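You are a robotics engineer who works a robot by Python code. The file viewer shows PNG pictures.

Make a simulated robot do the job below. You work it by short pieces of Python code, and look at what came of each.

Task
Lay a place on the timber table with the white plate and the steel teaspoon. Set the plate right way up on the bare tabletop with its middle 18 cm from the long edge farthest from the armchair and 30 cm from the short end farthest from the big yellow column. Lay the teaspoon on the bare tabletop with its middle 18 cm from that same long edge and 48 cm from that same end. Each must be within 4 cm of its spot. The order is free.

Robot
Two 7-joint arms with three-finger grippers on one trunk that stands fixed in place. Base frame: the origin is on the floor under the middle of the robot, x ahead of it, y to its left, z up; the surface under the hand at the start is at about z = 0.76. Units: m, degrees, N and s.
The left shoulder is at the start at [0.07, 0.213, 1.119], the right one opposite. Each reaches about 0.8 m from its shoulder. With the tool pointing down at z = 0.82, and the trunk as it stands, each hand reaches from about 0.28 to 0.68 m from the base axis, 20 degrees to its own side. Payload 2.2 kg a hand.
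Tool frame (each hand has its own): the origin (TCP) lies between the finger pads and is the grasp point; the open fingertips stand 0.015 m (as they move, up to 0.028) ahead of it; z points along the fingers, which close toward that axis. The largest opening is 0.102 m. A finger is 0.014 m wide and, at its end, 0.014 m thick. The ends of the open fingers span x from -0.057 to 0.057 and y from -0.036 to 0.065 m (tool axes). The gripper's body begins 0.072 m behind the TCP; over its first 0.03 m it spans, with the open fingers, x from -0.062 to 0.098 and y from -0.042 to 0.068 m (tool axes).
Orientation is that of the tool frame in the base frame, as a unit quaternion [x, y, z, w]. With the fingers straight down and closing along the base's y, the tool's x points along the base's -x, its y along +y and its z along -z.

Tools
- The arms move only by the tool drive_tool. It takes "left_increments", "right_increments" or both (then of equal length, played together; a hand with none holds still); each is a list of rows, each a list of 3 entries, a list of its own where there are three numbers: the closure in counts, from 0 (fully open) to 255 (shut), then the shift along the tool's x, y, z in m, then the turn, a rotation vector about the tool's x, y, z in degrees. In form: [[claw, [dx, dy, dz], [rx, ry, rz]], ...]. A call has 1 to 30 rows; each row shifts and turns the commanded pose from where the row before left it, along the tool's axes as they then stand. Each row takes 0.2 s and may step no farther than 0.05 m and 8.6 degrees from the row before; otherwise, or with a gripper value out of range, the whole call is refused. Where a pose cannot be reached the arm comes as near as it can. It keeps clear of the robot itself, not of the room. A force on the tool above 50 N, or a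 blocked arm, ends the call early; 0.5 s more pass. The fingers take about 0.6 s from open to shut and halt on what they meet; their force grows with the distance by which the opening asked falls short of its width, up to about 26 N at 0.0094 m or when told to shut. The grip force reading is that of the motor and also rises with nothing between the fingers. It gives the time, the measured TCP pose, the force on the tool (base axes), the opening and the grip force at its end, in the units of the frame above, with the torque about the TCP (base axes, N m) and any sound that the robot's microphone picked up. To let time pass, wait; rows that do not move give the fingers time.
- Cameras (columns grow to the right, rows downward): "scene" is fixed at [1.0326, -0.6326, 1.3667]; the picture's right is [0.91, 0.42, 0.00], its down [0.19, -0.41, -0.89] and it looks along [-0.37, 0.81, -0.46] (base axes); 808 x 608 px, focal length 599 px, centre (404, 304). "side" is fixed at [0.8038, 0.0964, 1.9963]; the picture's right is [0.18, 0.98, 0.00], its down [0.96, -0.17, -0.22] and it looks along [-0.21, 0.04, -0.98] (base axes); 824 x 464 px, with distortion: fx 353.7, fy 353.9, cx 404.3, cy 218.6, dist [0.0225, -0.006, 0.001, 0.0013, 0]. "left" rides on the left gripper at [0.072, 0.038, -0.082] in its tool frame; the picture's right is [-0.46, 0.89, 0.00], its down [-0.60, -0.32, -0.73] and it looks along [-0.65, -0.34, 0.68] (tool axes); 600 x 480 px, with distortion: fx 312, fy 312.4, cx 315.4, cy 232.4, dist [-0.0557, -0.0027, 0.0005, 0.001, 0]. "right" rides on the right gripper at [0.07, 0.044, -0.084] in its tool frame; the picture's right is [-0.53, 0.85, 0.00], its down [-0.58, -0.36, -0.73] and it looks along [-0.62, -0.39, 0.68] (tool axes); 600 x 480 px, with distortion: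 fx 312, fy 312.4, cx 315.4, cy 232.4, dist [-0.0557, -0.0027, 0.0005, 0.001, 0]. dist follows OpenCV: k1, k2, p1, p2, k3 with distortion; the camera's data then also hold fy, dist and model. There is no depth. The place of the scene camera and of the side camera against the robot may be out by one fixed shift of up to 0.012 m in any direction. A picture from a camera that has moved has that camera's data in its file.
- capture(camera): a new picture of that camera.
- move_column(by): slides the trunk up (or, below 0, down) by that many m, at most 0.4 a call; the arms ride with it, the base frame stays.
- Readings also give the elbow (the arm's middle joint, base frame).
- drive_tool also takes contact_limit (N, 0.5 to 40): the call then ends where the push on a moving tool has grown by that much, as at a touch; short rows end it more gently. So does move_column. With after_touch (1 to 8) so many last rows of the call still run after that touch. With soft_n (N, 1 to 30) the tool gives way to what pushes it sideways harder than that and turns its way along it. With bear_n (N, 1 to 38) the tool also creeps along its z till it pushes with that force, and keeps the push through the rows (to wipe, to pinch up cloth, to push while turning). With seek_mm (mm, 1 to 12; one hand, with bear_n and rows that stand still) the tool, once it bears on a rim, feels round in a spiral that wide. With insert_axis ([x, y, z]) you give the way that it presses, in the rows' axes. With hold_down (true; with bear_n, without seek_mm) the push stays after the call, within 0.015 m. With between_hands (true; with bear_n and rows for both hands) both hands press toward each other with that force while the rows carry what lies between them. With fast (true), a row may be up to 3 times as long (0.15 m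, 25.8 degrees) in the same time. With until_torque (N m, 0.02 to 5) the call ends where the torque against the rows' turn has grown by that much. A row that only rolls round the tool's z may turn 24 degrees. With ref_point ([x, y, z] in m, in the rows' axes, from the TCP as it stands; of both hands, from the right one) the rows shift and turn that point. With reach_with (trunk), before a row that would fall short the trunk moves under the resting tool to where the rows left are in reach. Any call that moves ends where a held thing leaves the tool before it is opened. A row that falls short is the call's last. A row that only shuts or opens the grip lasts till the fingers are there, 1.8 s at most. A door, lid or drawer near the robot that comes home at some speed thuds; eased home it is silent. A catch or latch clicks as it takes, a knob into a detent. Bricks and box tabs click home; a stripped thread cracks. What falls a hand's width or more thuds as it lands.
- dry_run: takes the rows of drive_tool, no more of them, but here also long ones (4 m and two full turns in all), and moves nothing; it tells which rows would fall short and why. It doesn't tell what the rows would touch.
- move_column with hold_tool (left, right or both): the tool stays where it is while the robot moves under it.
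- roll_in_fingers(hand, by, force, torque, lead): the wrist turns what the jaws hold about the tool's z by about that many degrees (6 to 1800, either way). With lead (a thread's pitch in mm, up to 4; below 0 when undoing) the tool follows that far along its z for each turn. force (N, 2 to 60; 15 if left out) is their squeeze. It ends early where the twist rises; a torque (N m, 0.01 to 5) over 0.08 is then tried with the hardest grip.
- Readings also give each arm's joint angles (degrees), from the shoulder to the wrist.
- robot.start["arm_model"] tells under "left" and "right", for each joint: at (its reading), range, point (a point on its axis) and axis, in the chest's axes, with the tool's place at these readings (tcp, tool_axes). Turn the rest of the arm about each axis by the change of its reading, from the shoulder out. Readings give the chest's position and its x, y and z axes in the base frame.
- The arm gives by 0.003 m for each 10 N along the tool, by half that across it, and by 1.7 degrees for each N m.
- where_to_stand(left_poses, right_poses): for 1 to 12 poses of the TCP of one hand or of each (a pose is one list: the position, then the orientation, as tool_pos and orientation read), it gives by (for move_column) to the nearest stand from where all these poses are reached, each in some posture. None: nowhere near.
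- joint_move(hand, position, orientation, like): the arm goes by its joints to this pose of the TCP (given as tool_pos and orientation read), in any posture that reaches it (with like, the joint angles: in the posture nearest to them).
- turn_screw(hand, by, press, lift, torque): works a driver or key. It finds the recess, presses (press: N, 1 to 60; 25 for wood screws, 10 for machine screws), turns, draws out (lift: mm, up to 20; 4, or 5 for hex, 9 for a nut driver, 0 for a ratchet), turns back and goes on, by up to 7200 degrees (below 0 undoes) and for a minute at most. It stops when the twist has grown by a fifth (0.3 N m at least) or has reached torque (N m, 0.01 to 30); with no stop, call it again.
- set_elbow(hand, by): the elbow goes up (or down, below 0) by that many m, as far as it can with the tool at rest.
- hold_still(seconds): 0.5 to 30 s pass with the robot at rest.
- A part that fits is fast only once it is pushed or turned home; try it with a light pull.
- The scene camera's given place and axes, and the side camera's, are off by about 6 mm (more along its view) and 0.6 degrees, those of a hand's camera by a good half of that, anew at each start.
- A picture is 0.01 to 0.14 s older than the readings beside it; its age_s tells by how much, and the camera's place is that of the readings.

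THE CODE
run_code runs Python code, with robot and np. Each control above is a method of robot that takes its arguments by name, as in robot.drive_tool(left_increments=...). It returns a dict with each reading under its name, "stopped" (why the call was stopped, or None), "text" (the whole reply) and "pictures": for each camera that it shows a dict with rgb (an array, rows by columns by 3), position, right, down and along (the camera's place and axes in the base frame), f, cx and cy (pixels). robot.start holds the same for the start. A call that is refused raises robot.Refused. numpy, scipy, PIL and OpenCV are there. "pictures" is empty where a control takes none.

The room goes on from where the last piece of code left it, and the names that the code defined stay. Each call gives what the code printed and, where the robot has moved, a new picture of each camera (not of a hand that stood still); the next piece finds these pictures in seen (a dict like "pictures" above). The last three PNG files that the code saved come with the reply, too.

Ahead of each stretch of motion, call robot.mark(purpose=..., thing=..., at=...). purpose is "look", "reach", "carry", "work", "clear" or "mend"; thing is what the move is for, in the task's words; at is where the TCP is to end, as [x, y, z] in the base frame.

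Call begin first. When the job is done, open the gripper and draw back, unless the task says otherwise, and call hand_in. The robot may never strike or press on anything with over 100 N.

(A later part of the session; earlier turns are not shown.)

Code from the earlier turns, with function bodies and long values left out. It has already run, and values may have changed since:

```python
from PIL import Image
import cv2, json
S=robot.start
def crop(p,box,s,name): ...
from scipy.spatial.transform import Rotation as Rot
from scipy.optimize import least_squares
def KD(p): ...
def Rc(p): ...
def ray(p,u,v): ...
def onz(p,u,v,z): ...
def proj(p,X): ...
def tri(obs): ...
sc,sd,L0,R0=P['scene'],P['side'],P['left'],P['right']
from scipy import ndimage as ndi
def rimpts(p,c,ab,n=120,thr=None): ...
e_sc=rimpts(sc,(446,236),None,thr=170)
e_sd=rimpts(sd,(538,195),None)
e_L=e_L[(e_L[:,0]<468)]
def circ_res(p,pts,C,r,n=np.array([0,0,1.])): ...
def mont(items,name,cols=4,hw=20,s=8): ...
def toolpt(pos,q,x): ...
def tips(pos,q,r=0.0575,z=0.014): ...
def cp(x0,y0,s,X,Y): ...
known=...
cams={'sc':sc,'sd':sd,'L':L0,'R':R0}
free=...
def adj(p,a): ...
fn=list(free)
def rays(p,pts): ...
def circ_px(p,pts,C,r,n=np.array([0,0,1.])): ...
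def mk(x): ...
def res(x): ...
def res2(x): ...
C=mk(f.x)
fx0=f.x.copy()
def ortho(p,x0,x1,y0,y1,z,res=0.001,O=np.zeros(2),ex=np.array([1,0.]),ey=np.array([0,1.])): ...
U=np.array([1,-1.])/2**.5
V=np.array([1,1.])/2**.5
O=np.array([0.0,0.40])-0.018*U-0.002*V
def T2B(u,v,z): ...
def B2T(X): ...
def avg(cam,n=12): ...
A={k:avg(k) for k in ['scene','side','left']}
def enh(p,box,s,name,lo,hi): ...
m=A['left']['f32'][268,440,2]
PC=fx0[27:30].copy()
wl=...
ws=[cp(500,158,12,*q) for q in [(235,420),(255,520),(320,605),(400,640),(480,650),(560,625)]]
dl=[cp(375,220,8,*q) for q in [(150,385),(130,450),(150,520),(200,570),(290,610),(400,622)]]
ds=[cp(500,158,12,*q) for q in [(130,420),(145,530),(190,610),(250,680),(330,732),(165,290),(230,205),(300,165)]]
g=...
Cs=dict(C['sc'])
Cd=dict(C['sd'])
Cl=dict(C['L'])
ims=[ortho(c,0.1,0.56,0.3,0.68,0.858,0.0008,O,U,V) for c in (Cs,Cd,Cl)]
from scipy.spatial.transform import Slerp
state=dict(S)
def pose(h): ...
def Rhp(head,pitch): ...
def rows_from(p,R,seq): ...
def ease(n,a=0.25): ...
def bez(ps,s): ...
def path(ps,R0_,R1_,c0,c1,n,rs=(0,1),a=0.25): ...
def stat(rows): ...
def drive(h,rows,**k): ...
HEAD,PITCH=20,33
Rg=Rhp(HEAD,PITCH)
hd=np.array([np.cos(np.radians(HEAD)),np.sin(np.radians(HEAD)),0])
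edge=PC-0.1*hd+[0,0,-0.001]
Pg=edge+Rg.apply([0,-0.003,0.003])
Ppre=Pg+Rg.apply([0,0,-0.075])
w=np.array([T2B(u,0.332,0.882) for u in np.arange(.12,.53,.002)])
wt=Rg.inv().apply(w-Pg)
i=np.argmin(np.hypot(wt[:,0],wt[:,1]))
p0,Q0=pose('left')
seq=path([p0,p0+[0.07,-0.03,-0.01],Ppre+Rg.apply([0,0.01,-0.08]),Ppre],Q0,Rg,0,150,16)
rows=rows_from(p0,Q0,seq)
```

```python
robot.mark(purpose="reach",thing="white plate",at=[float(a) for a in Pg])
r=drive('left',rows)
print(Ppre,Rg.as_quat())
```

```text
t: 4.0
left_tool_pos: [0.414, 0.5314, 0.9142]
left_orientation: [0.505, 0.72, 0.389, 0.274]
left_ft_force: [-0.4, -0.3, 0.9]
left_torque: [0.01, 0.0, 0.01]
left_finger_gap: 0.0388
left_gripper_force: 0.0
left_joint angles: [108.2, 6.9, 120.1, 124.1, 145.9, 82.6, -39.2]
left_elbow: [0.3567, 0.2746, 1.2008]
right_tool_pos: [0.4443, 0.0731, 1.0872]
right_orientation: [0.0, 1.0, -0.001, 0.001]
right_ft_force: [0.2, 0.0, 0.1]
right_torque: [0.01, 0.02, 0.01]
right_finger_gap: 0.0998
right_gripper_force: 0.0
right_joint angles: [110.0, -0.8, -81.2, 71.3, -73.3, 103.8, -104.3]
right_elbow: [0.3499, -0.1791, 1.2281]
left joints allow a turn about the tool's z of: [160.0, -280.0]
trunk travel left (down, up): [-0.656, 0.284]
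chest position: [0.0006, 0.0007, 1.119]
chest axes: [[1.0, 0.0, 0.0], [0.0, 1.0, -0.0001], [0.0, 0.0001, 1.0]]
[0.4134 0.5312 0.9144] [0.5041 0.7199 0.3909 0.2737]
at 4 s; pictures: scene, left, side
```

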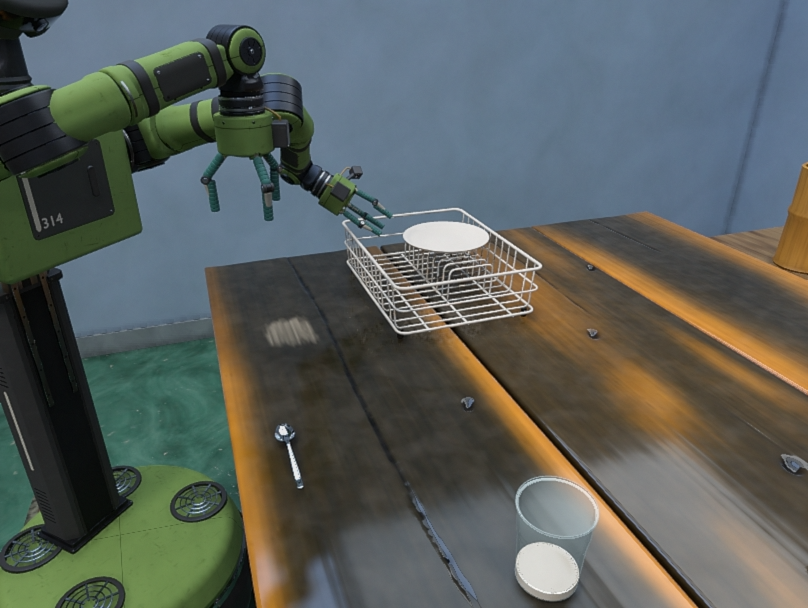

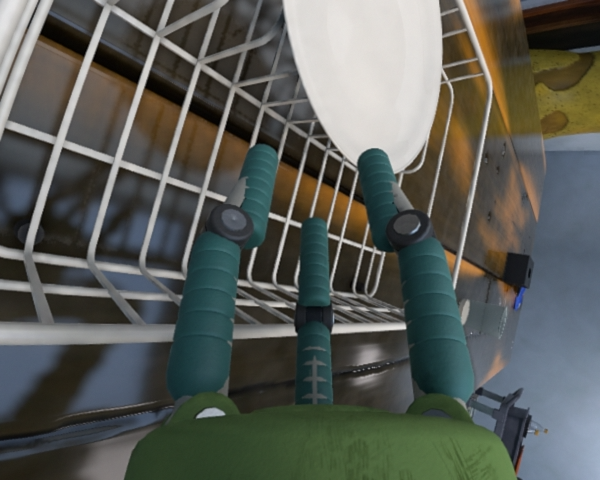

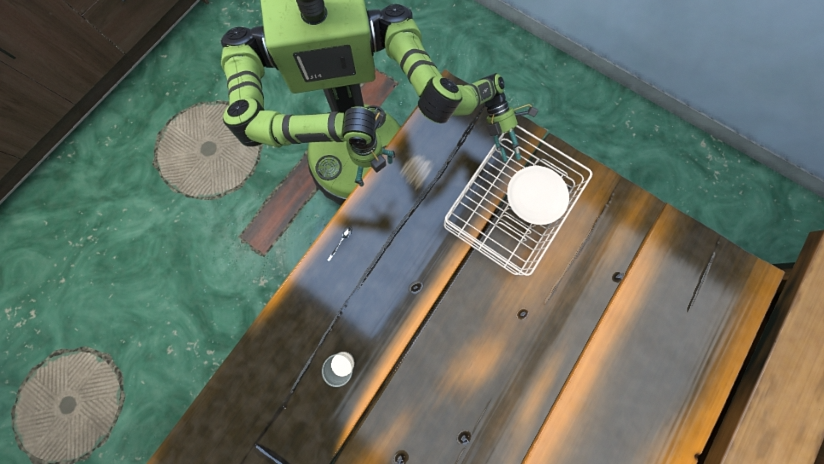

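```python
Qs={'left':Rot.from_quat(S['left_orientation']),'right':Rot.from_quat(S['right_orientation'])}
corrT={'left':np.r_[Qs['left'].inv().apply(fx0[12:15]),Qs['left'].inv().apply(fx0[15:18])],'right':np.r_[Qs['right'].inv().apply(fx0[18:21]),Qs['right'].inv().apply(fx0[21:24])]}
def fix(k,p):
    if k in('scene','side'):
        q=dict(C['sc' if k=='scene' else 'sd']); q['rgb']=p['rgb']; q['f32']=p.get('f32'); return q
    Q=pose(k)[1]; return adj(p,np.r_[Q.apply(corrT[k][:3]),Q.apply(corrT[k][3:])])
L1raw=avg('left');L1=fix('left',L1raw);poseL1=pose('left')
e1=rimpts(L1,(370,60),None,thr=170); e1=e1[(e1[:,1]>4)&~((e1[:,0]>352)&(e1[:,0]<398)&(e1[:,1]>140))]
for nm,p in [('raw',L1raw),('fixed',L1)]:
    g=least_squares(lambda a:circ_px(p,e1,a[:3],0.0997),PC,loss='soft_l1',x_scale=.01);print(nm,g.x,g.x-PC,g.fun.std())
def over(p,lines,name,s=2,box=None):
    box=box or (0,0,p['rgb'].shape[1],p['rgb'].shape[0])
    im=cv2.resize(p['rgb'][box[1]:box[3],box[0]:box[2]],None,fx=s,fy=s,interpolation=cv2.INTER_CUBIC)
    for X in lines:
        X=np.atleast_2d(X);X=X[(X-p['position'])@p['along']>0.02]
        if not len(X): continue
        for u,v in proj(p,X):
            if abs(u)<3000 and abs(v)<3000: cv2.circle(im,(int((u+.5-box[0])*s),int((v+.5-box[1])*s)),2,(255,0,0),-1)
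    Image.fromarray(im).save(name)
def circle(c,r,n=60): t=np.linspace(0,2*np.pi,n); return np.array(c)+r*np.c_[np.cos(t),np.sin(t),0*t]
tp=np.array(list(tips(state['left_tool_pos'],state['left_orientation'],0.0194+.007,0.026).values()))
ls=[circle(PC,.1),w[::5],tp,np.array([T2B(u,.48,.84) for u in np.arange(.424,.14,-.03)])]
over(L1,ls,'a.png');over(fix('scene',seen['scene']),ls,'b.png',6,(300,150,500,290))
m=L1['f32'][60,370,2];enh(L1,(270,0,460,190),6,'c.png',m-25,m+15)
```

```text
raw [0.5732 0.5847 0.8699] [ 0.0075 -0.0019 -0.0088] 0.3685164458870414
fixed [0.5694 0.5869 0.8716] [ 0.0038  0.0003 -0.0072] 0.357460577101285
at 4 s; pictures: a.png, b.png, c.png
```

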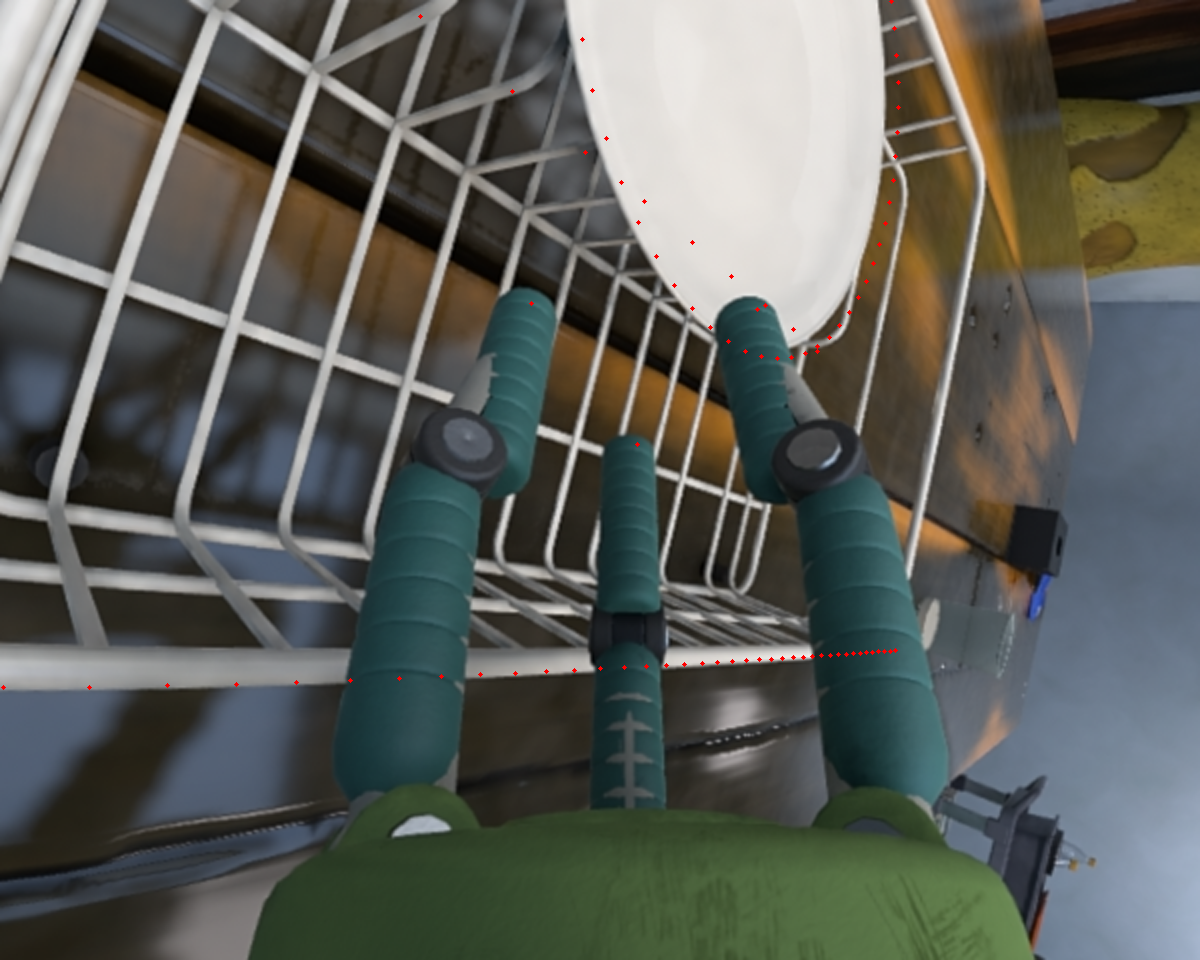

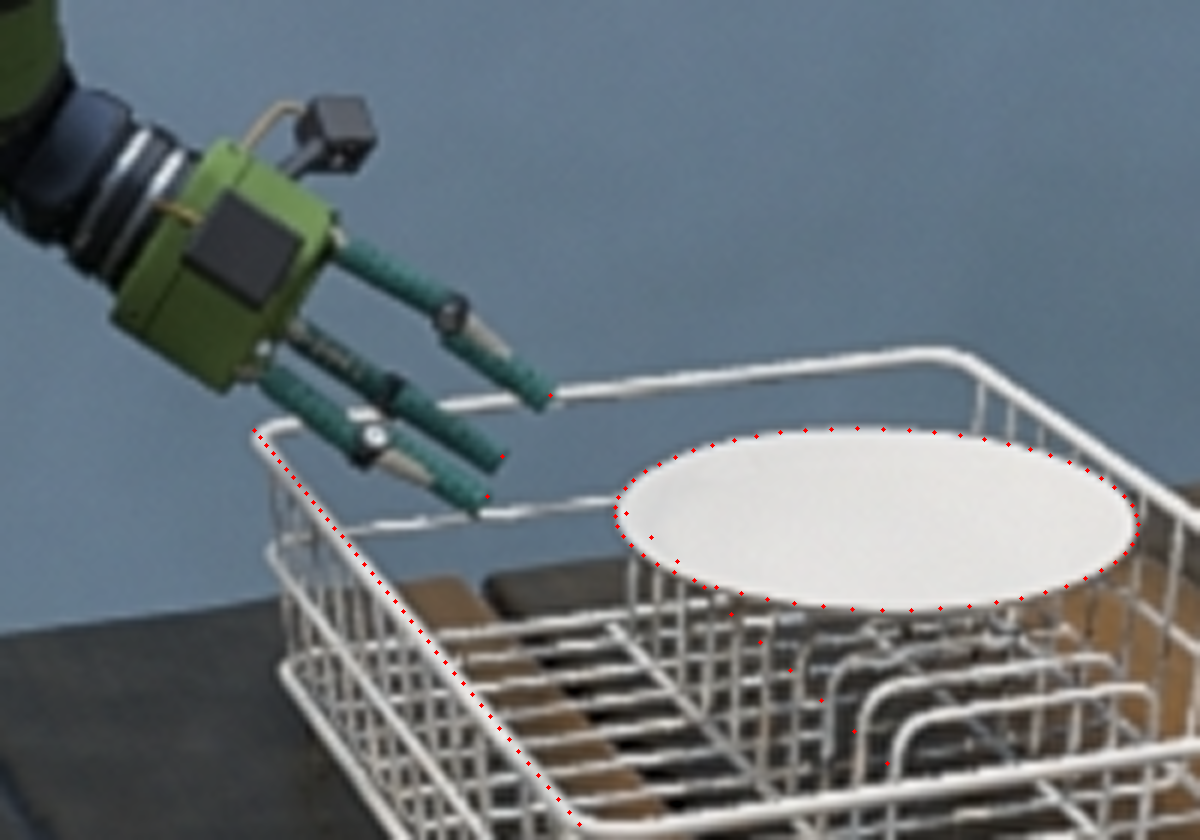

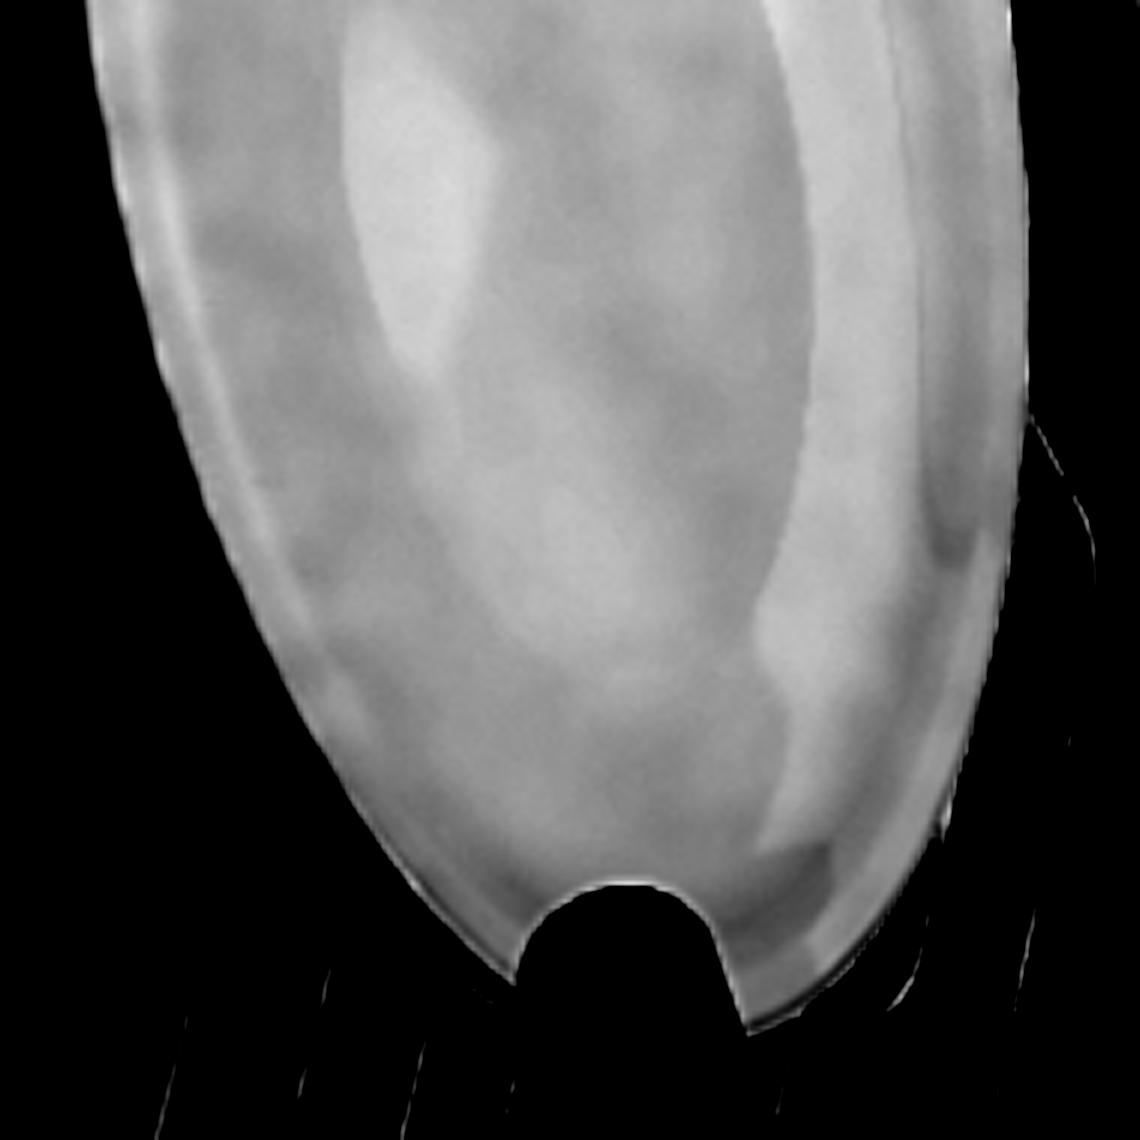

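```python
def fingermid(p,pos,Q,gap,zs):
    im=p['rgb'].astype(float); teal=(np.minimum(im[...,1],im[...,2])-im[...,0])/(im[...,1]+12)
    out=[]
    for n,a in [('T',90),('A',-30),('B',210)]:
        r=gap/2+.007
        for z in zs:
            xt=np.array([r*np.cos(np.radians(a)),r*np.sin(np.radians(a)),z])
            a0,a1=proj(p,[pos+Q.apply(xt),pos+Q.apply(xt+[0,0,.002])]); t=(a1-a0)/np.linalg.norm(a1-a0); nn=np.array([-t[1],t[0]])
            s=np.arange(-35,35,.1); pr=ndi.map_coordinates(teal,[a0[1]+s*nn[1],a0[0]+s*nn[0]],order=1)
            th=np.median(pr[300:400])*.5; i=350;j=350
            while i>0 and pr[i]>th:i-=1
            while j<699 and pr[j]>th:j+=1
            dist=(pos+Q.apply(xt)-p['position'])@p['along']
            out.append((n,xt,a0+nn*(s[i]+s[j])/2,(s[i]+s[j])/2,(s[j]-s[i])*dist/312))
    return out
pL0=(np.array(S['left_tool_pos']),Qs['left']);pR0=(np.array(S['right_tool_pos']),Qs['right'])
L0a=dict(L0);L0a['rgb']=A['left']['rgb']
fm0=fingermid(L0a,*pL0,0.1,[-0.002,0.004,0.009]);fm1=fingermid(L1raw,*poseL1,0.0388,[0.010,0.016,0.021]);fmR=fingermid(R0,*pR0,0.0998,[-0.002,0.004,0.009])
for F in (fm0,fm1,fmR):
    print([(a[0],round(a[3],1),round(a[4],4)) for a in F])
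# camera pose in tool frame from the two readings
for p,(pos,Q) in [(L0,pL0),(L1raw,poseL1)]: print(Q.inv().apply(p['position']-pos),Q.inv().apply(p['along']),Q.inv().apply(p['right']))
sc1=avg('scene');sd1=avg('side')
crop(sc1,(340,190,410,250),14,'a.png');crop(sd1,(485,115,540,170),16,'b.png');crop(L1raw,(420,40,600,360),4,'c.png')
```

```text
[('T', np.float64(-15.5), np.float64(0.0117)), ('T', np.float64(-15.7), np.float64(0.0121)), ('T', np.float64(-16.0), np.float64(0.0123)), ('A', np.float64(16.9), np.float64(0.0105)), ('A', np.float64(16.9), np.float64(0.0109)), ('A', np.float64(17.0), np.float64(0.0113)), ('B', np.float64(0.8), np.float64(0.0112)), ('B', np.float64(0.6), np.float64(0.0115)), ('B', np.float64(0.9), np.float64(0.0116))]
[('T', np.float64(-4.5), np.float64(0.012)), ('T', np.float64(-4.7), np.float64(0.0116)), ('T', np.float64(-4.7), np.float64(0.0115)), ('A', np.float64(4.8), np.float64(0.0117)), ('A', np.float64(5.1), np.float64(0.0115)), ('A', np.float64(5.3), np.float64(0.0114)), ('B', np.float64(0.2), np.float64(0.012)), ('B', np.float64(0.1), np.float64(0.0119)), ('B', np.float64(-0.1), np.float64(0.0118))]
[('T', np.float64(4.7), np.float64(0.0153)), ('T', np.float64(4.2), np.float64(0.0153)), ('T', np.float64(3.6), np.float64(0.0153)), ('A', np.float64(-10.7), np.float64(0.0152)), ('A', np.float64(-0.0), np.float64(0.0229)), ('A', np.float64(-12.3), np.float64(0.0153)), ('B', np.float64(-4.1), np.float64(0.0133)), ('B', np.float64(-4.1), np.float64(0.0134)), ('B', np.float64(-3.9), np.float64(0.0132))]
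[ 0.0707  0.0373 -0.082 ] [-0.6479 -0.3393  0.6819] [-0.4643  0.8857 -0.0005]
[ 0.0711  0.0371 -0.0807] [-0.6467 -0.3409  0.6823] [-0.4669  0.8843 -0.0006]
at 4 s; pictures: a.png, b.png, c.png
```

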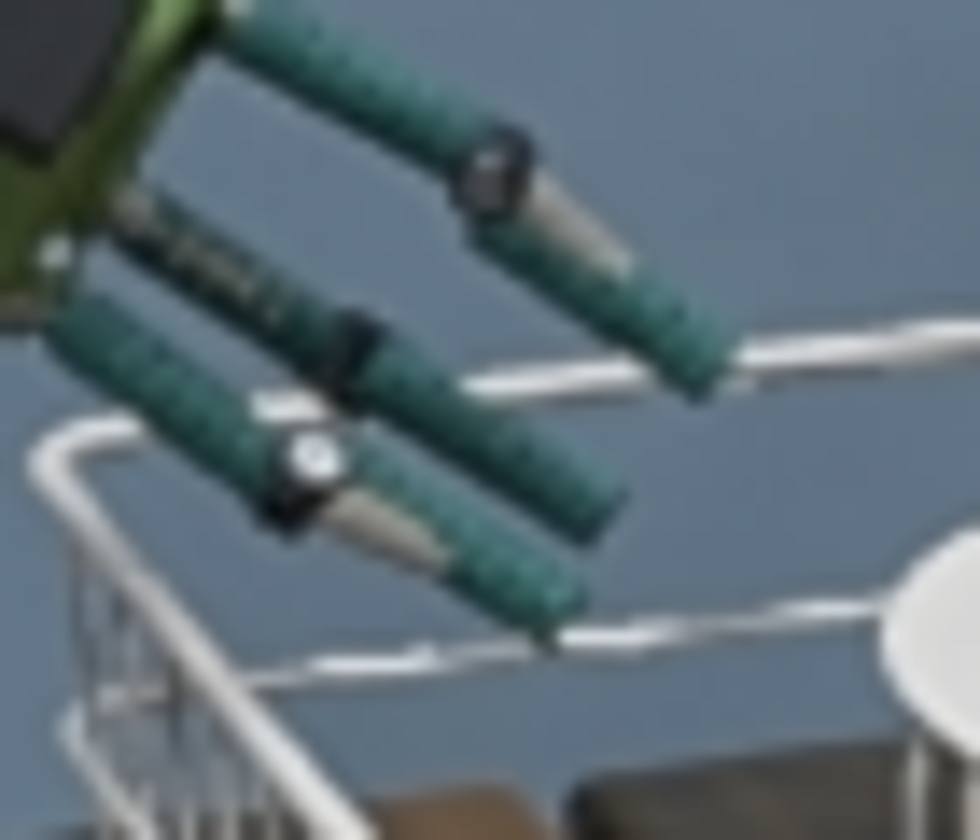

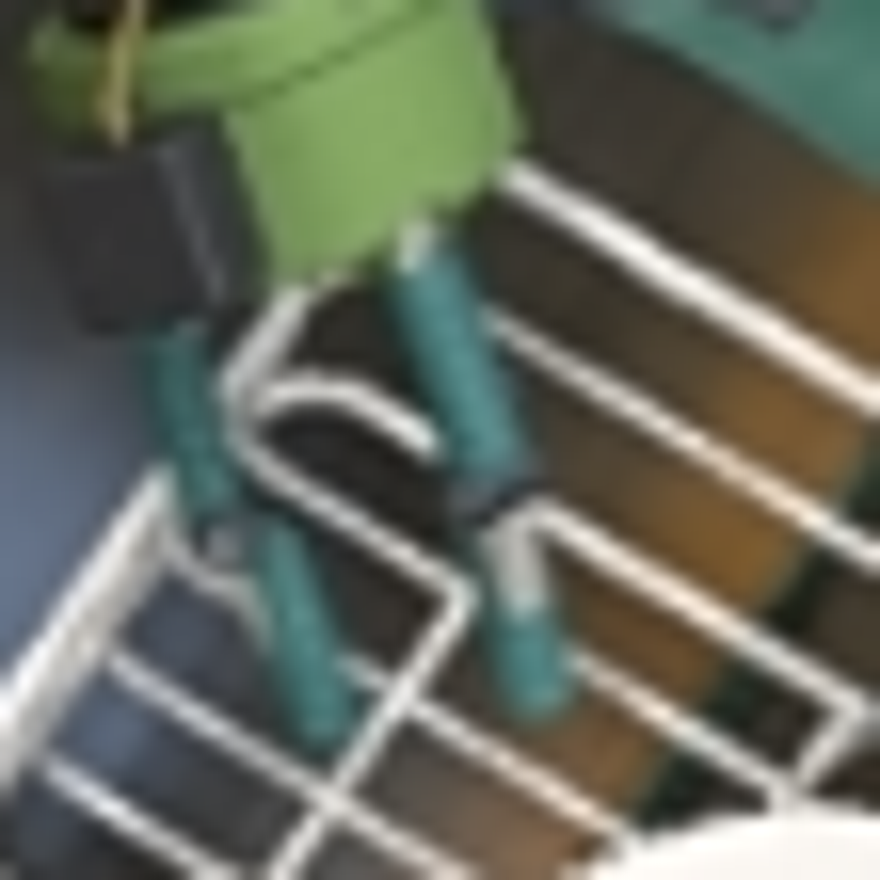

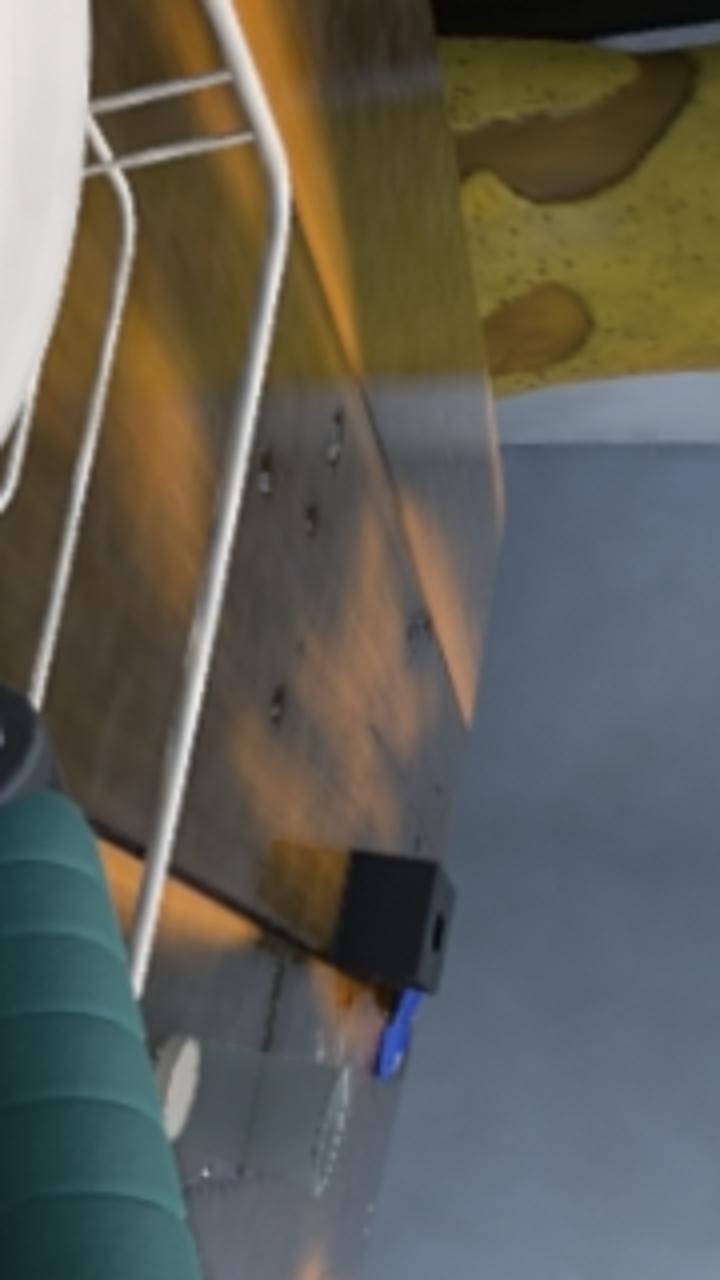

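```python
t1=tips(state['left_tool_pos'],state['left_orientation'],0.0194+.007,0.027)
known2=known+[('sc',cp(340,190,14,718,375),t1['T']),('sc',cp(340,190,14,606,520),t1['A']),('sc',cp(340,190,14,566,615),t1['B']),('sd',cp(485,115,16,540,700),t1['T']),('sd',cp(485,115,16,328,735),t1['B'])]
free2={k:list(v) for k,v in free.items()}
free2['r3'].append(('L1',cp(420,40,4,282,185)));free2['gl'].append(('L1',cp(420,40,4,181,1088)))
fmR=[a for a in fmR if a[4]<0.017]
def mk2(x):
    o={}
    for i,n in enumerate(['sc','sd']):
        a=x[6*i:6*i+6].copy();a[:3]+=x[24:27];o[n]=adj(cams[n],a)
    for n,p,Q,i,j in [('L',L0,pL0[1],12,31),('L1',L1raw,poseL1[1],12,37),('R',R0,pR0[1],18,43)]:
        a=np.r_[Q.apply(x[i:i+3]),Q.apply(x[i+3:i+6])]
        o[n+'f']=adj(p,a); o[n]=adj(p,a+x[j:j+6])
    return o
def linres(p,X0,X1,uv):
    a,b=proj(p,[X0,X1]);t=(b-a)/np.linalg.norm(b-a);e=np.array(uv)-a;return e[0]*t[1]-e[1]*t[0]
fr={'L1':[(10,333.5),(100,332),(165,331),(270,330),(380,327.5)],'sc':[cp(300,150,6,*q) for q in [(330,522),(430,642),(530,765)]],'sd':[cp(420,100,5,*q) for q in [(290,350),(200,485),(380,220)]],'L':[cp(280,100,4,*q) for q in [(300,385),(230,520),(170,638)]]}
def res3(x):
    Cc=mk2(x);r=[]
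    for i,n in enumerate(['sc','sd']):
        r+=list(Rc(cams[n])@x[6*i:6*i+3]/[.005,.005,.012])+list(x[6*i+3:6*i+6]/np.radians(.5))
    for i,p,Q in [(12,L0,pL0[1]),(18,R0,pR0[1])]:
        r+=list(Rc(p)@Q.apply(x[i:i+3])/[.003,.003,.007])+list(x[i+3:i+6]/np.radians(.3))
    r+=list(x[24:27]/.006)+list((x[31:49].reshape(3,6)/np.r_[[.0007]*3,[.002]*3]).ravel())
    for c,uv,X in known2: r+=list((proj(Cc[c],X)[0]-uv)/0.7)
    for c,F,(pos,Q) in [('Lf',fm0,pL0),('L1f',fm1,poseL1),('Rf',fmR,pR0)]:
        for n,xt,uv,_,_ in F: r.append(linres(Cc[c],pos+Q.apply(xt),pos+Q.apply(xt+[0,0,.002]),uv)/2)
    Xs=x[53:].reshape(-1,3)
    for k,X in zip(fn,Xs):
        for c,uv in free2[k]: r+=list((proj(Cc[c],X)[0]-uv)/0.8)
    for c,e in [('sc',e_sc),('sd',e_sd),('L',e_L),('L1',e1[::2])]: r+=list(circ_px(Cc[c],e[::6],x[27:30],x[30])/(2 if c=='L1' else 1))
    Aa,Bb=T2B(.14,x[49],x[50]),T2B(.5,x[51],x[50])
    for c,uvs in fr.items():
        for uv in uvs:
            o,d=ray(Cc[c],*uv);nn=np.cross(Aa-o,Bb-o);r.append(d@nn/np.linalg.norm(nn)*Cc[c]['f']/.8)
    return np.r_[r,(Xs[:4,2]-x[50])/.001,(Xs[4:8,2]-x[52])/.002]
x0=np.r_[fx0[:12],np.zeros(12),fx0[24:31],np.zeros(18),.332,.882,.332,.76,fx0[31:]]
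f=least_squares(res3,x0,loss='soft_l1',x_scale=0.01);fx1=f.x
print(f.cost,f.x[:24].reshape(4,6),f.x[24:27],'\nplate',f.x[27:31],'\n',f.x[31:49].reshape(3,6),'frame',f.x[49:53])
for k,X in zip(fn,f.x[53:].reshape(-1,3)): print(k,X)
print(np.abs(f.fun).max(),np.round(f.fun[45:95],1))
C=mk2(fx1);PC=fx1[27:30].copy();corrT={'left':fx1[12:18],'right':fx1[18:24]}
for nm,c,uv in [('corner','sc',(204,267.3)),('edge','sd',(400,128)),('edge','sd',(340,207)),('edge','sc',(230,440)),('edge','R',(236,10)),('edge','L',(121,170)),('end','sd',cp(420,100,5,520,82)),('end','sd',cp(420,100,5,900,318)),('end','L',(440,18)),('end','L',(540,64))]:
    print(nm,c,B2T(onz(C[c],*uv,fx1[52])))
```

```text
25.537416756877576 [[ 0.0003 -0.0058 -0.002   0.0084 -0.002   0.0069]
 [ 0.0011  0.0042 -0.0013  0.0049 -0.0048 -0.0007]
 [ 0.0066  0.0027 -0.0062 -0.0049 -0.0012 -0.0014]
 [-0.0034 -0.001   0.0017 -0.005  -0.0026 -0.0025]] [ 0.0003  0.0007 -0.006 ] 
plate [0.5664 0.5914 0.8787 0.1003] 
 [[-0.0002 -0.     -0.      0.0001  0.0001 -0.0002]
 [ 0.0001  0.0001  0.0003 -0.0003 -0.0009  0.0003]
 [-0.      0.0002  0.      0.0006 -0.0002  0.0002]] frame [0.3336 0.8821 0.3332 0.7616]
r1 [0.3114 0.5677 0.8824]
r2 [0.5244 0.7799 0.8812]
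r3 [0.8101 0.496  0.8821]
r4 [0.5952 0.2797 0.8821]
k1 [0.7851 0.1495 0.7617]
k2 [0.9335 0.4855 0.7613]
k3 [0.8711 0.8359 0.7614]
k4 [1.2648 0.2132 0.7618]
gl [ 0.9821 -0.1267  0.7728]
sb [ 0.5604 -0.0511  0.7683]
st [ 0.6431 -0.1321  0.761 ]
2.8569592466062588 [ 0.3  0.  -0.2  0.1 -0.4  0.5 -0.3 -0.1 -0.6  0.2  0.4  0.  -0.5  0.1
  0.1 -0.2  0.1 -0.5  0.7 -0.8  0.5  0.1  1.2 -0.5 -0.3  0.1  0.5  0.3
 -0.1 -0.4 -0.2 -0.1 -0.3 -0.7 -0.5 -0.4  0.7  0.4  0.2  0.1  0.1  0.1
 -0.3 -0.2 -0.  -0.8  0.4  0.4  0.4  0.3]
corner sc [0.007  0.001  0.7616]
edge sd [0.2984 0.0026 0.7616]
edge sd [0.6716 0.0012 0.7616]
edge sc [ 0.7132 -0.0017  0.7616]
edge R [0.5778 0.0018 0.7616]
edge L [0.3247 0.0017 0.7616]
end sd [-0.008   0.3579  0.7616]
end sd [-0.0027  0.6821  0.7616]
end L [-0.0088  0.3749  0.7616]
end L [-0.0079  0.5246  0.7616]
at 4 s; pictures: none, as the robot has not moved
```

```python
O=O-0.004*U+0.001*V; ZT=0.761
edge=PC-0.1*hd+[0,0,-0.001]
Pg=edge+Rg.apply([0,-0.0035,0.003])
p0,Q0=pose('left')
rows=rows_from(p0,Q0,path([p0,Pg+Rg.apply([0,0,-0.04]),Pg],Q0,Rg,150,150,8));stat(rows)
robot.mark(purpose="reach",thing="white plate",at=[float(a) for a in Pg])
r=drive('left',rows,contact_limit=4);print(Pg)
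crop(avg('scene',4),(330,170,500,280),7,'a.png')
```

```text
8 rows, max step 0.013 0.04
t: 7.6
left_tool_pos: [0.472, 0.5561, 0.8718]
left_orientation: [0.501, 0.72, 0.394, 0.275]
left_ft_force: [0.0, -0.2, -0.2]
left_torque: [0.0, 0.01, 0.02]
left_finger_gap: 0.0388
left_gripper_force: 0.1
left_joint angles: [101.7, 8.9, 125.4, 107.9, 151.6, 72.0, -35.0]
left_elbow: [0.3622, 0.2799, 1.159]
right_tool_pos: [0.4443, 0.0732, 1.0871]
right_orientation: [0.0, 1.0, -0.001, 0.001]
right_ft_force: [-0.4, -1.1, 0.2]
right_torque: [0.02, 0.0, -0.03]
right_finger_gap: 0.0998
right_gripper_force: 0.1
right_joint angles: [110.0, -0.8, -81.2, 71.4, -73.3, 103.8, -104.2]
right_elbow: [0.3499, -0.1791, 1.2281]
left joints allow a turn about the tool's z of: [160.0, -250.0]
trunk travel left (down, up): [-0.656, 0.284]
chest position: [0.0007, 0.0007, 1.119]
chest axes: [[1.0, 0.0, -0.0001], [0.0, 1.0, -0.0001], [0.0001, 0.0001, 1.0]]
[0.473  0.5574 0.8731]
at 8 s; pictures: scene, left, side, a.png
```

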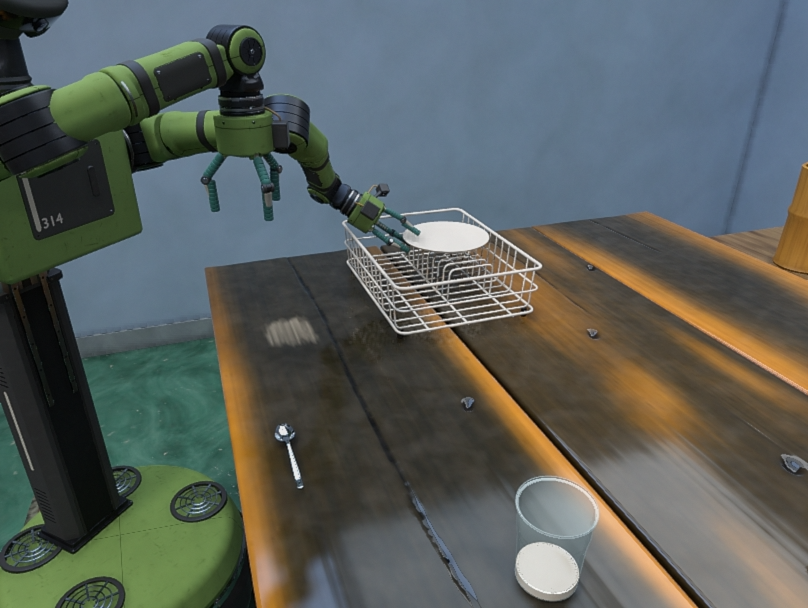

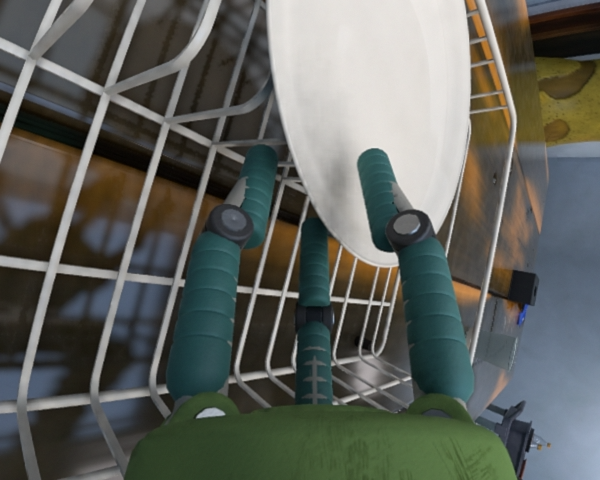

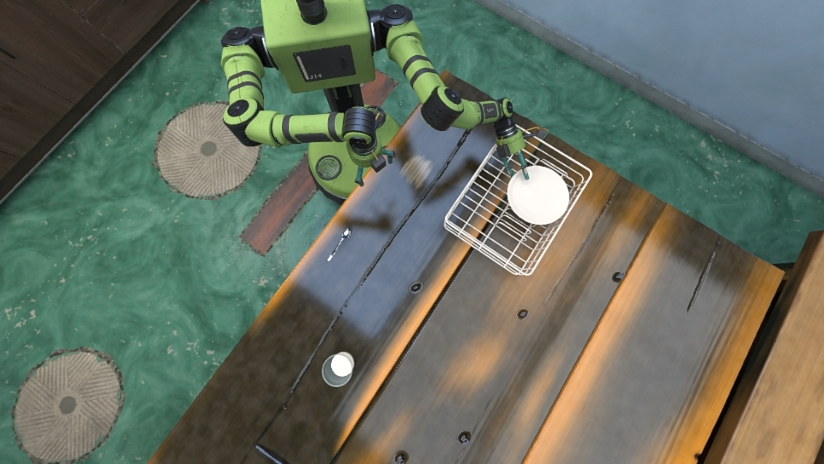

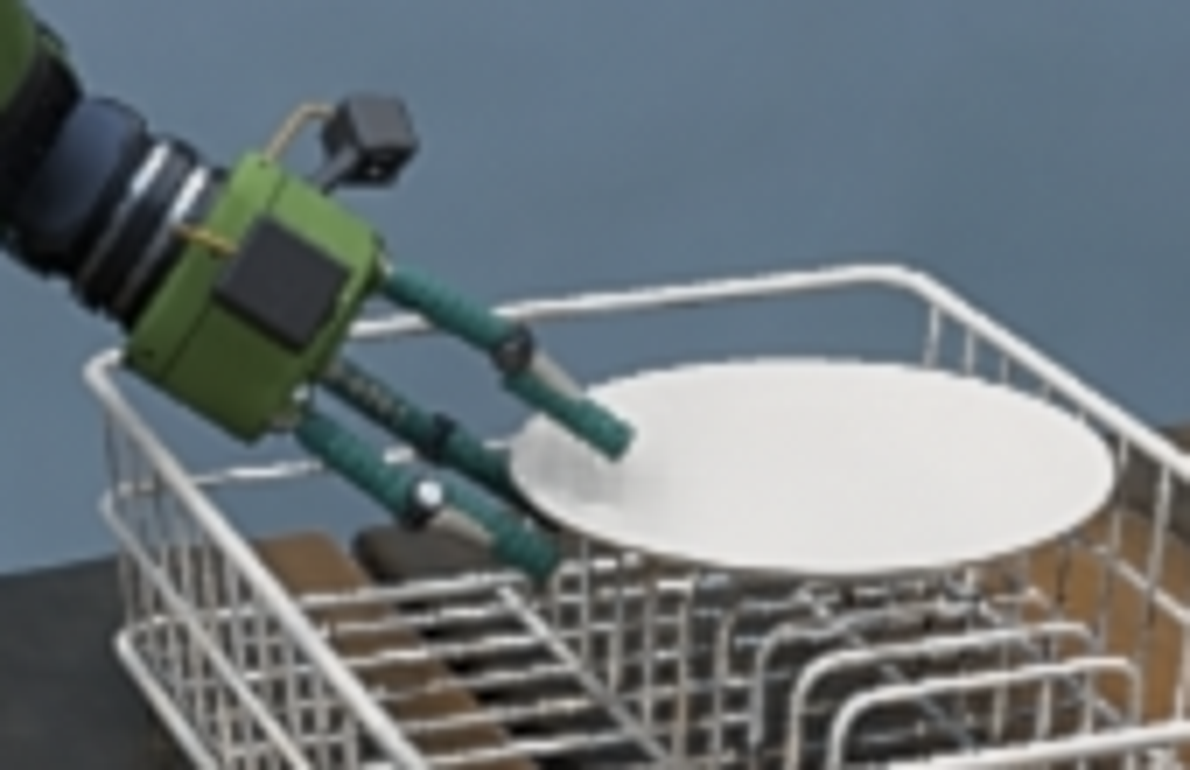

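```python
L2=fix('left',avg('left',6))
def plate_edge(p,c,thr=150):
    e=rimpts(p,c,None,thr=thr)
    im=p['rgb'].astype(float); teal=(np.minimum(im[...,1],im[...,2])-im[...,0])/(im[...,1]+12)>0.2
    teal=ndi.binary_opening(teal,iterations=3)
    d=ndi.distance_transform_edt(~teal)
    ok=(d[np.clip(e[:,1].round().astype(int),0,d.shape[0]-1),np.clip(e[:,0].round().astype(int),0,d.shape[1]-1)]>(22 if d.shape[1]==600 else 5))&(e[:,1]>4)
    return e[ok]
e2=plate_edge(L2,(370,60))
g=least_squares(lambda a:circ_px(L2,e2,a[:3],0.1003),PC,loss='cauchy',x_scale=.01);print(g.x,g.x-PC,np.median(abs(g.fun)))
p0,Q0=pose('left');print(Q0.inv().apply(g.x-0.1*hd-p0),Q0.inv().apply(g.x-p0))
m=L2['f32'][60,370,2];enh(L2,(260,0,480,280),4,'c.png',m-35,m+15)
```

```text
[0.5674 0.59   0.8781] [ 0.001  -0.0014 -0.0006] 0.16332058493944368
[-0.0008  0.006  -0.0023] [-0.0014  0.0598  0.082 ]
at 8 s; pictures: c.png
```

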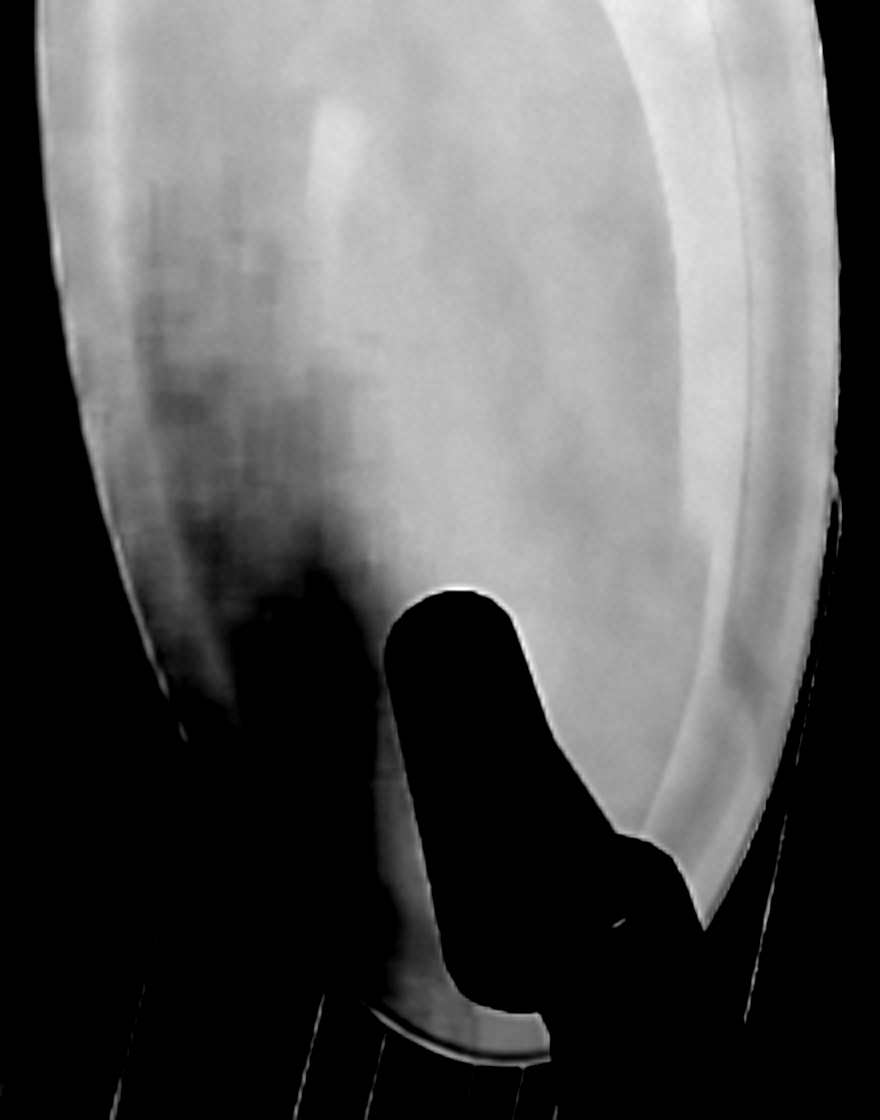

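```python
rows=[[175,[-0.0004,0.0013,0.001],[0,0,0]],[195,[-0.0004,0.0013,0.0008],[0,0,0]],[215,[0,0,0],[0,0,0]],[255,[0,0,0],[0,0,0]]]
r=drive('left',rows)
crop(avg('scene',4),(330,170,500,280),7,'a.png')
```

```text
t: 9.3
left_tool_pos: [0.4767, 0.5588, 0.876]
left_orientation: [0.497, 0.719, 0.397, 0.279]
left_ft_force: [0.4, 0.8, 1.7]
left_mean force: [0.41, 0.33, 1.76]
left_torque: [-0.09, -0.41, 0.09]
left_finger_gap: 0.0099
left_gripper_force: 25.7
left_joint angles: [102.0, 8.9, 125.5, 107.5, 152.0, 71.9, -34.7]
left_elbow: [0.358, 0.2848, 1.1638]
right_tool_pos: [0.4441, 0.073, 1.0872]
right_orientation: [0.0, 1.0, 0.0, 0.001]
right_ft_force: [-0.4, -1.1, 0.2]
right_mean force: [-0.16, -0.25, 0.13]
right_torque: [0.01, 0.01, 0.02]
right_finger_gap: 0.0998
right_gripper_force: 0.2
right_joint angles: [110.0, -0.8, -81.2, 71.4, -73.3, 103.8, -104.2]
right_elbow: [0.3499, -0.1791, 1.2281]
left joints allow a turn about the tool's z of: [160.0, -240.0]
trunk travel left (down, up): [-0.656, 0.284]
chest position: [0.0004, 0.0005, 1.119]
chest axes: [[1.0, 0.0, 0.0002], [0.0, 1.0, 0.0001], [-0.0002, -0.0001, 1.0]]
at 9 s; pictures: scene, left, side, a.png
```

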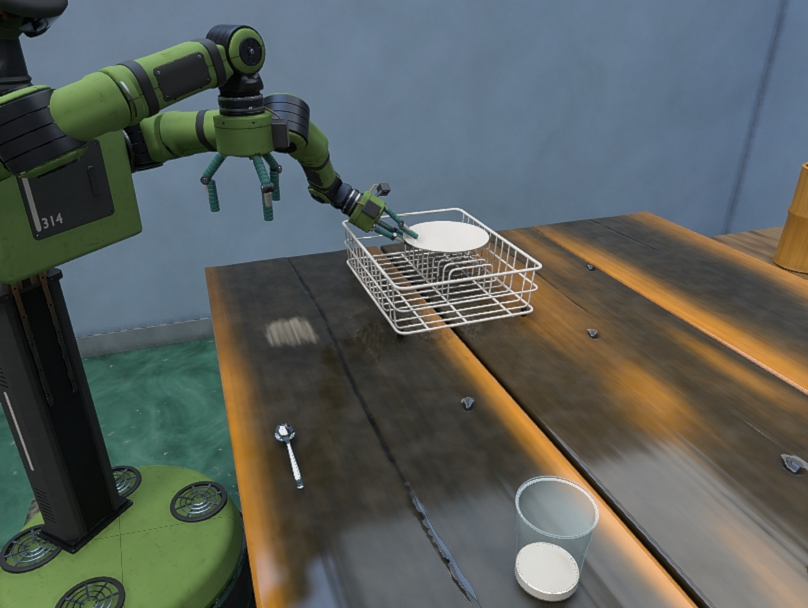

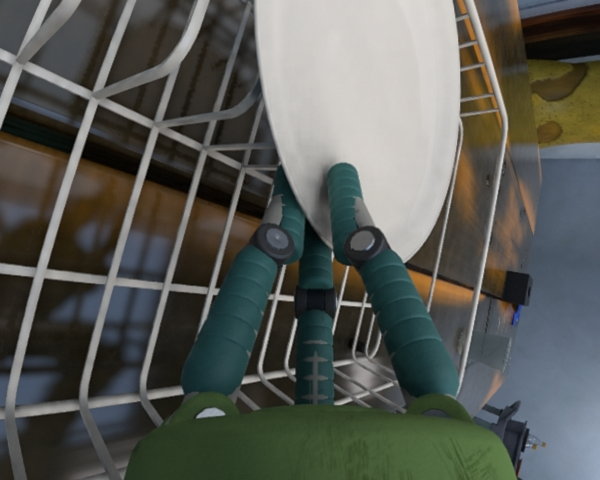

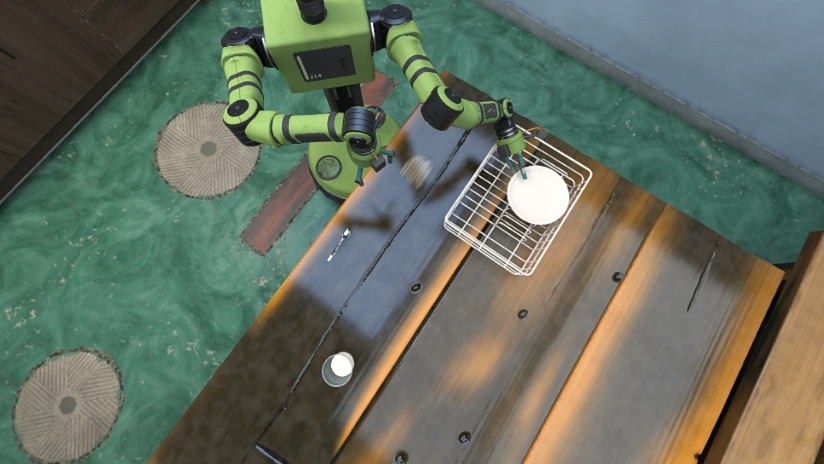

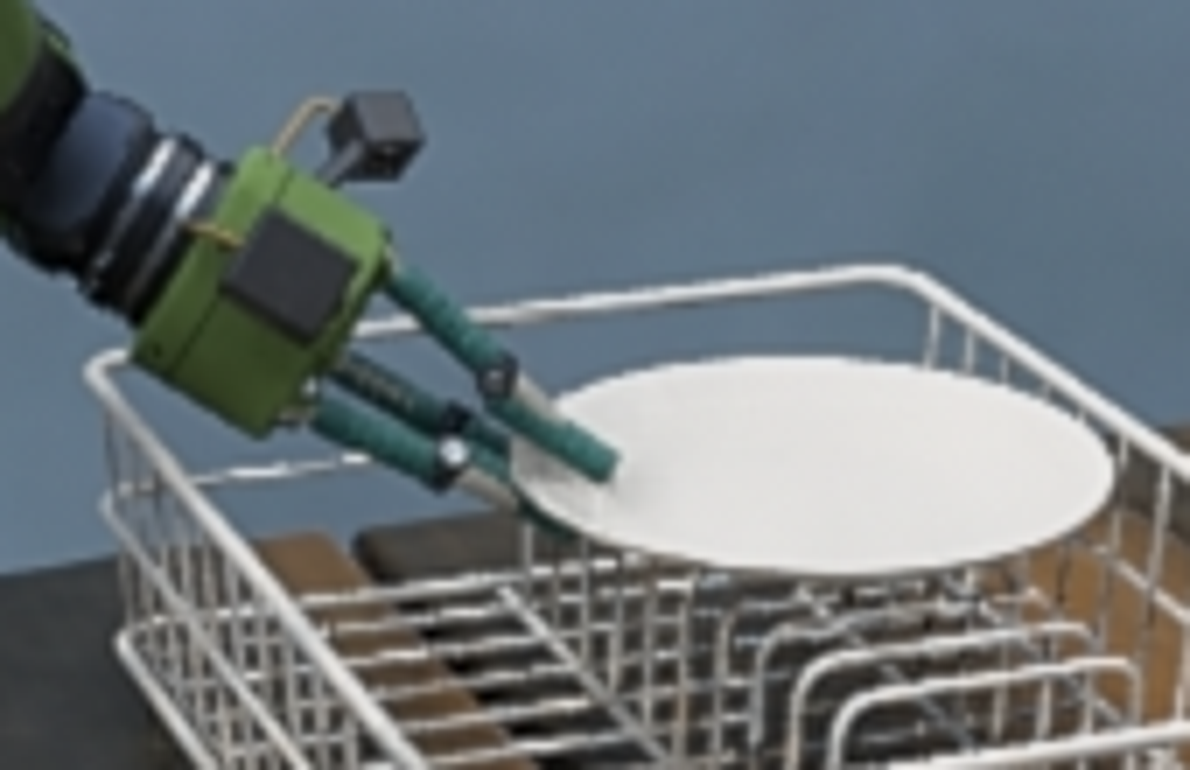

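```python
Ptarget=T2B(.3,.18,ZT)
robot.mark(purpose="carry",thing="white plate",at=[float(a) for a in T2B(.203,.18,.79)])
p0,Q0=pose('left')
P1=p0+[-0.003,-0.003,0.04]
rows=rows_from(p0,Q0,path([p0,P1],Q0,Rhp(20,27),255,255,6,rs=(0.1,1),a=.4));stat(rows)
r=drive('left',rows)
def fitplate(views,c0,n0=(0,0)):
    def nrm(a): n=np.array([a[3],a[4],1.]);return n/np.linalg.norm(n)
    g=least_squares(lambda a:np.concatenate([circ_px(p,e,a[:3],0.1003,nrm(a)) for p,e in views]),np.r_[c0,n0],loss='cauchy',x_scale=.01)
    return g.x[:3],nrm(g.x),np.median(abs(g.fun))
def seeplate(c0,ks=('scene','side','left')):
    vs=[]
    for k in ks:
        p=fix(k,avg(k,4));uv=proj(p,c0)[0].round().astype(int);uv=(int(np.clip(uv[0],0,p['rgb'].shape[1]-1)),int(np.clip(uv[1],5,p['rgb'].shape[0]-1)))
        vs.append((p,plate_edge(p,uv,thr=185 if k=='side' else 155)))
    return fitplate(vs,c0)
c,n,e=seeplate(PC+[0,0,.035]);p1,Q1=pose('left')
print(c,n,e,'tool',Q1.inv().apply(c-p1),Q1.inv().apply(n))
crop(avg('scene',4),(330,150,500,280),7,'a.png')
```

```text
6 rows, max step 0.0108 1.48
t: 11.3
left_tool_pos: [0.4744, 0.5544, 0.9156]
left_orientation: [0.496, 0.699, 0.424, 0.292]
left_ft_force: [0.5, 0.0, -3.4]
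left_torque: [-0.14, 0.3, 0.01]
left_finger_gap: 0.0074
left_gripper_force: 25.6
left_joint angles: [106.3, 7.4, 123.1, 112.3, 152.1, 75.7, -36.7]
left_elbow: [0.3587, 0.2765, 1.1885]
right_tool_pos: [0.4446, 0.0735, 1.087]
right_orientation: [0.0, 1.0, -0.001, 0.001]
right_ft_force: [-1.0, -0.1, -0.2]
right_torque: [0.02, -0.01, 0.0]
right_finger_gap: 0.0998
right_gripper_force: 0.1
right_joint angles: [110.0, -0.8, -81.2, 71.3, -73.3, 103.8, -104.3]
right_elbow: [0.3499, -0.1791, 1.2281]
left joints allow a turn about the tool's z of: [160.0, -300.0]
trunk travel left (down, up): [-0.656, 0.284]
chest position: [0.001, 0.001, 1.119]
chest axes: [[1.0, 0.0, -0.0004], [0.0, 1.0, -0.0004], [0.0004, 0.0004, 1.0]]
[0.5638 0.5875 0.9101] [0.1302 0.001  0.9915] 0.18127009972528005 tool [0.001  0.0399 0.0868] [-0.0307  0.9334 -0.3575]
at 11 s; pictures: scene, left, side, a.png
```

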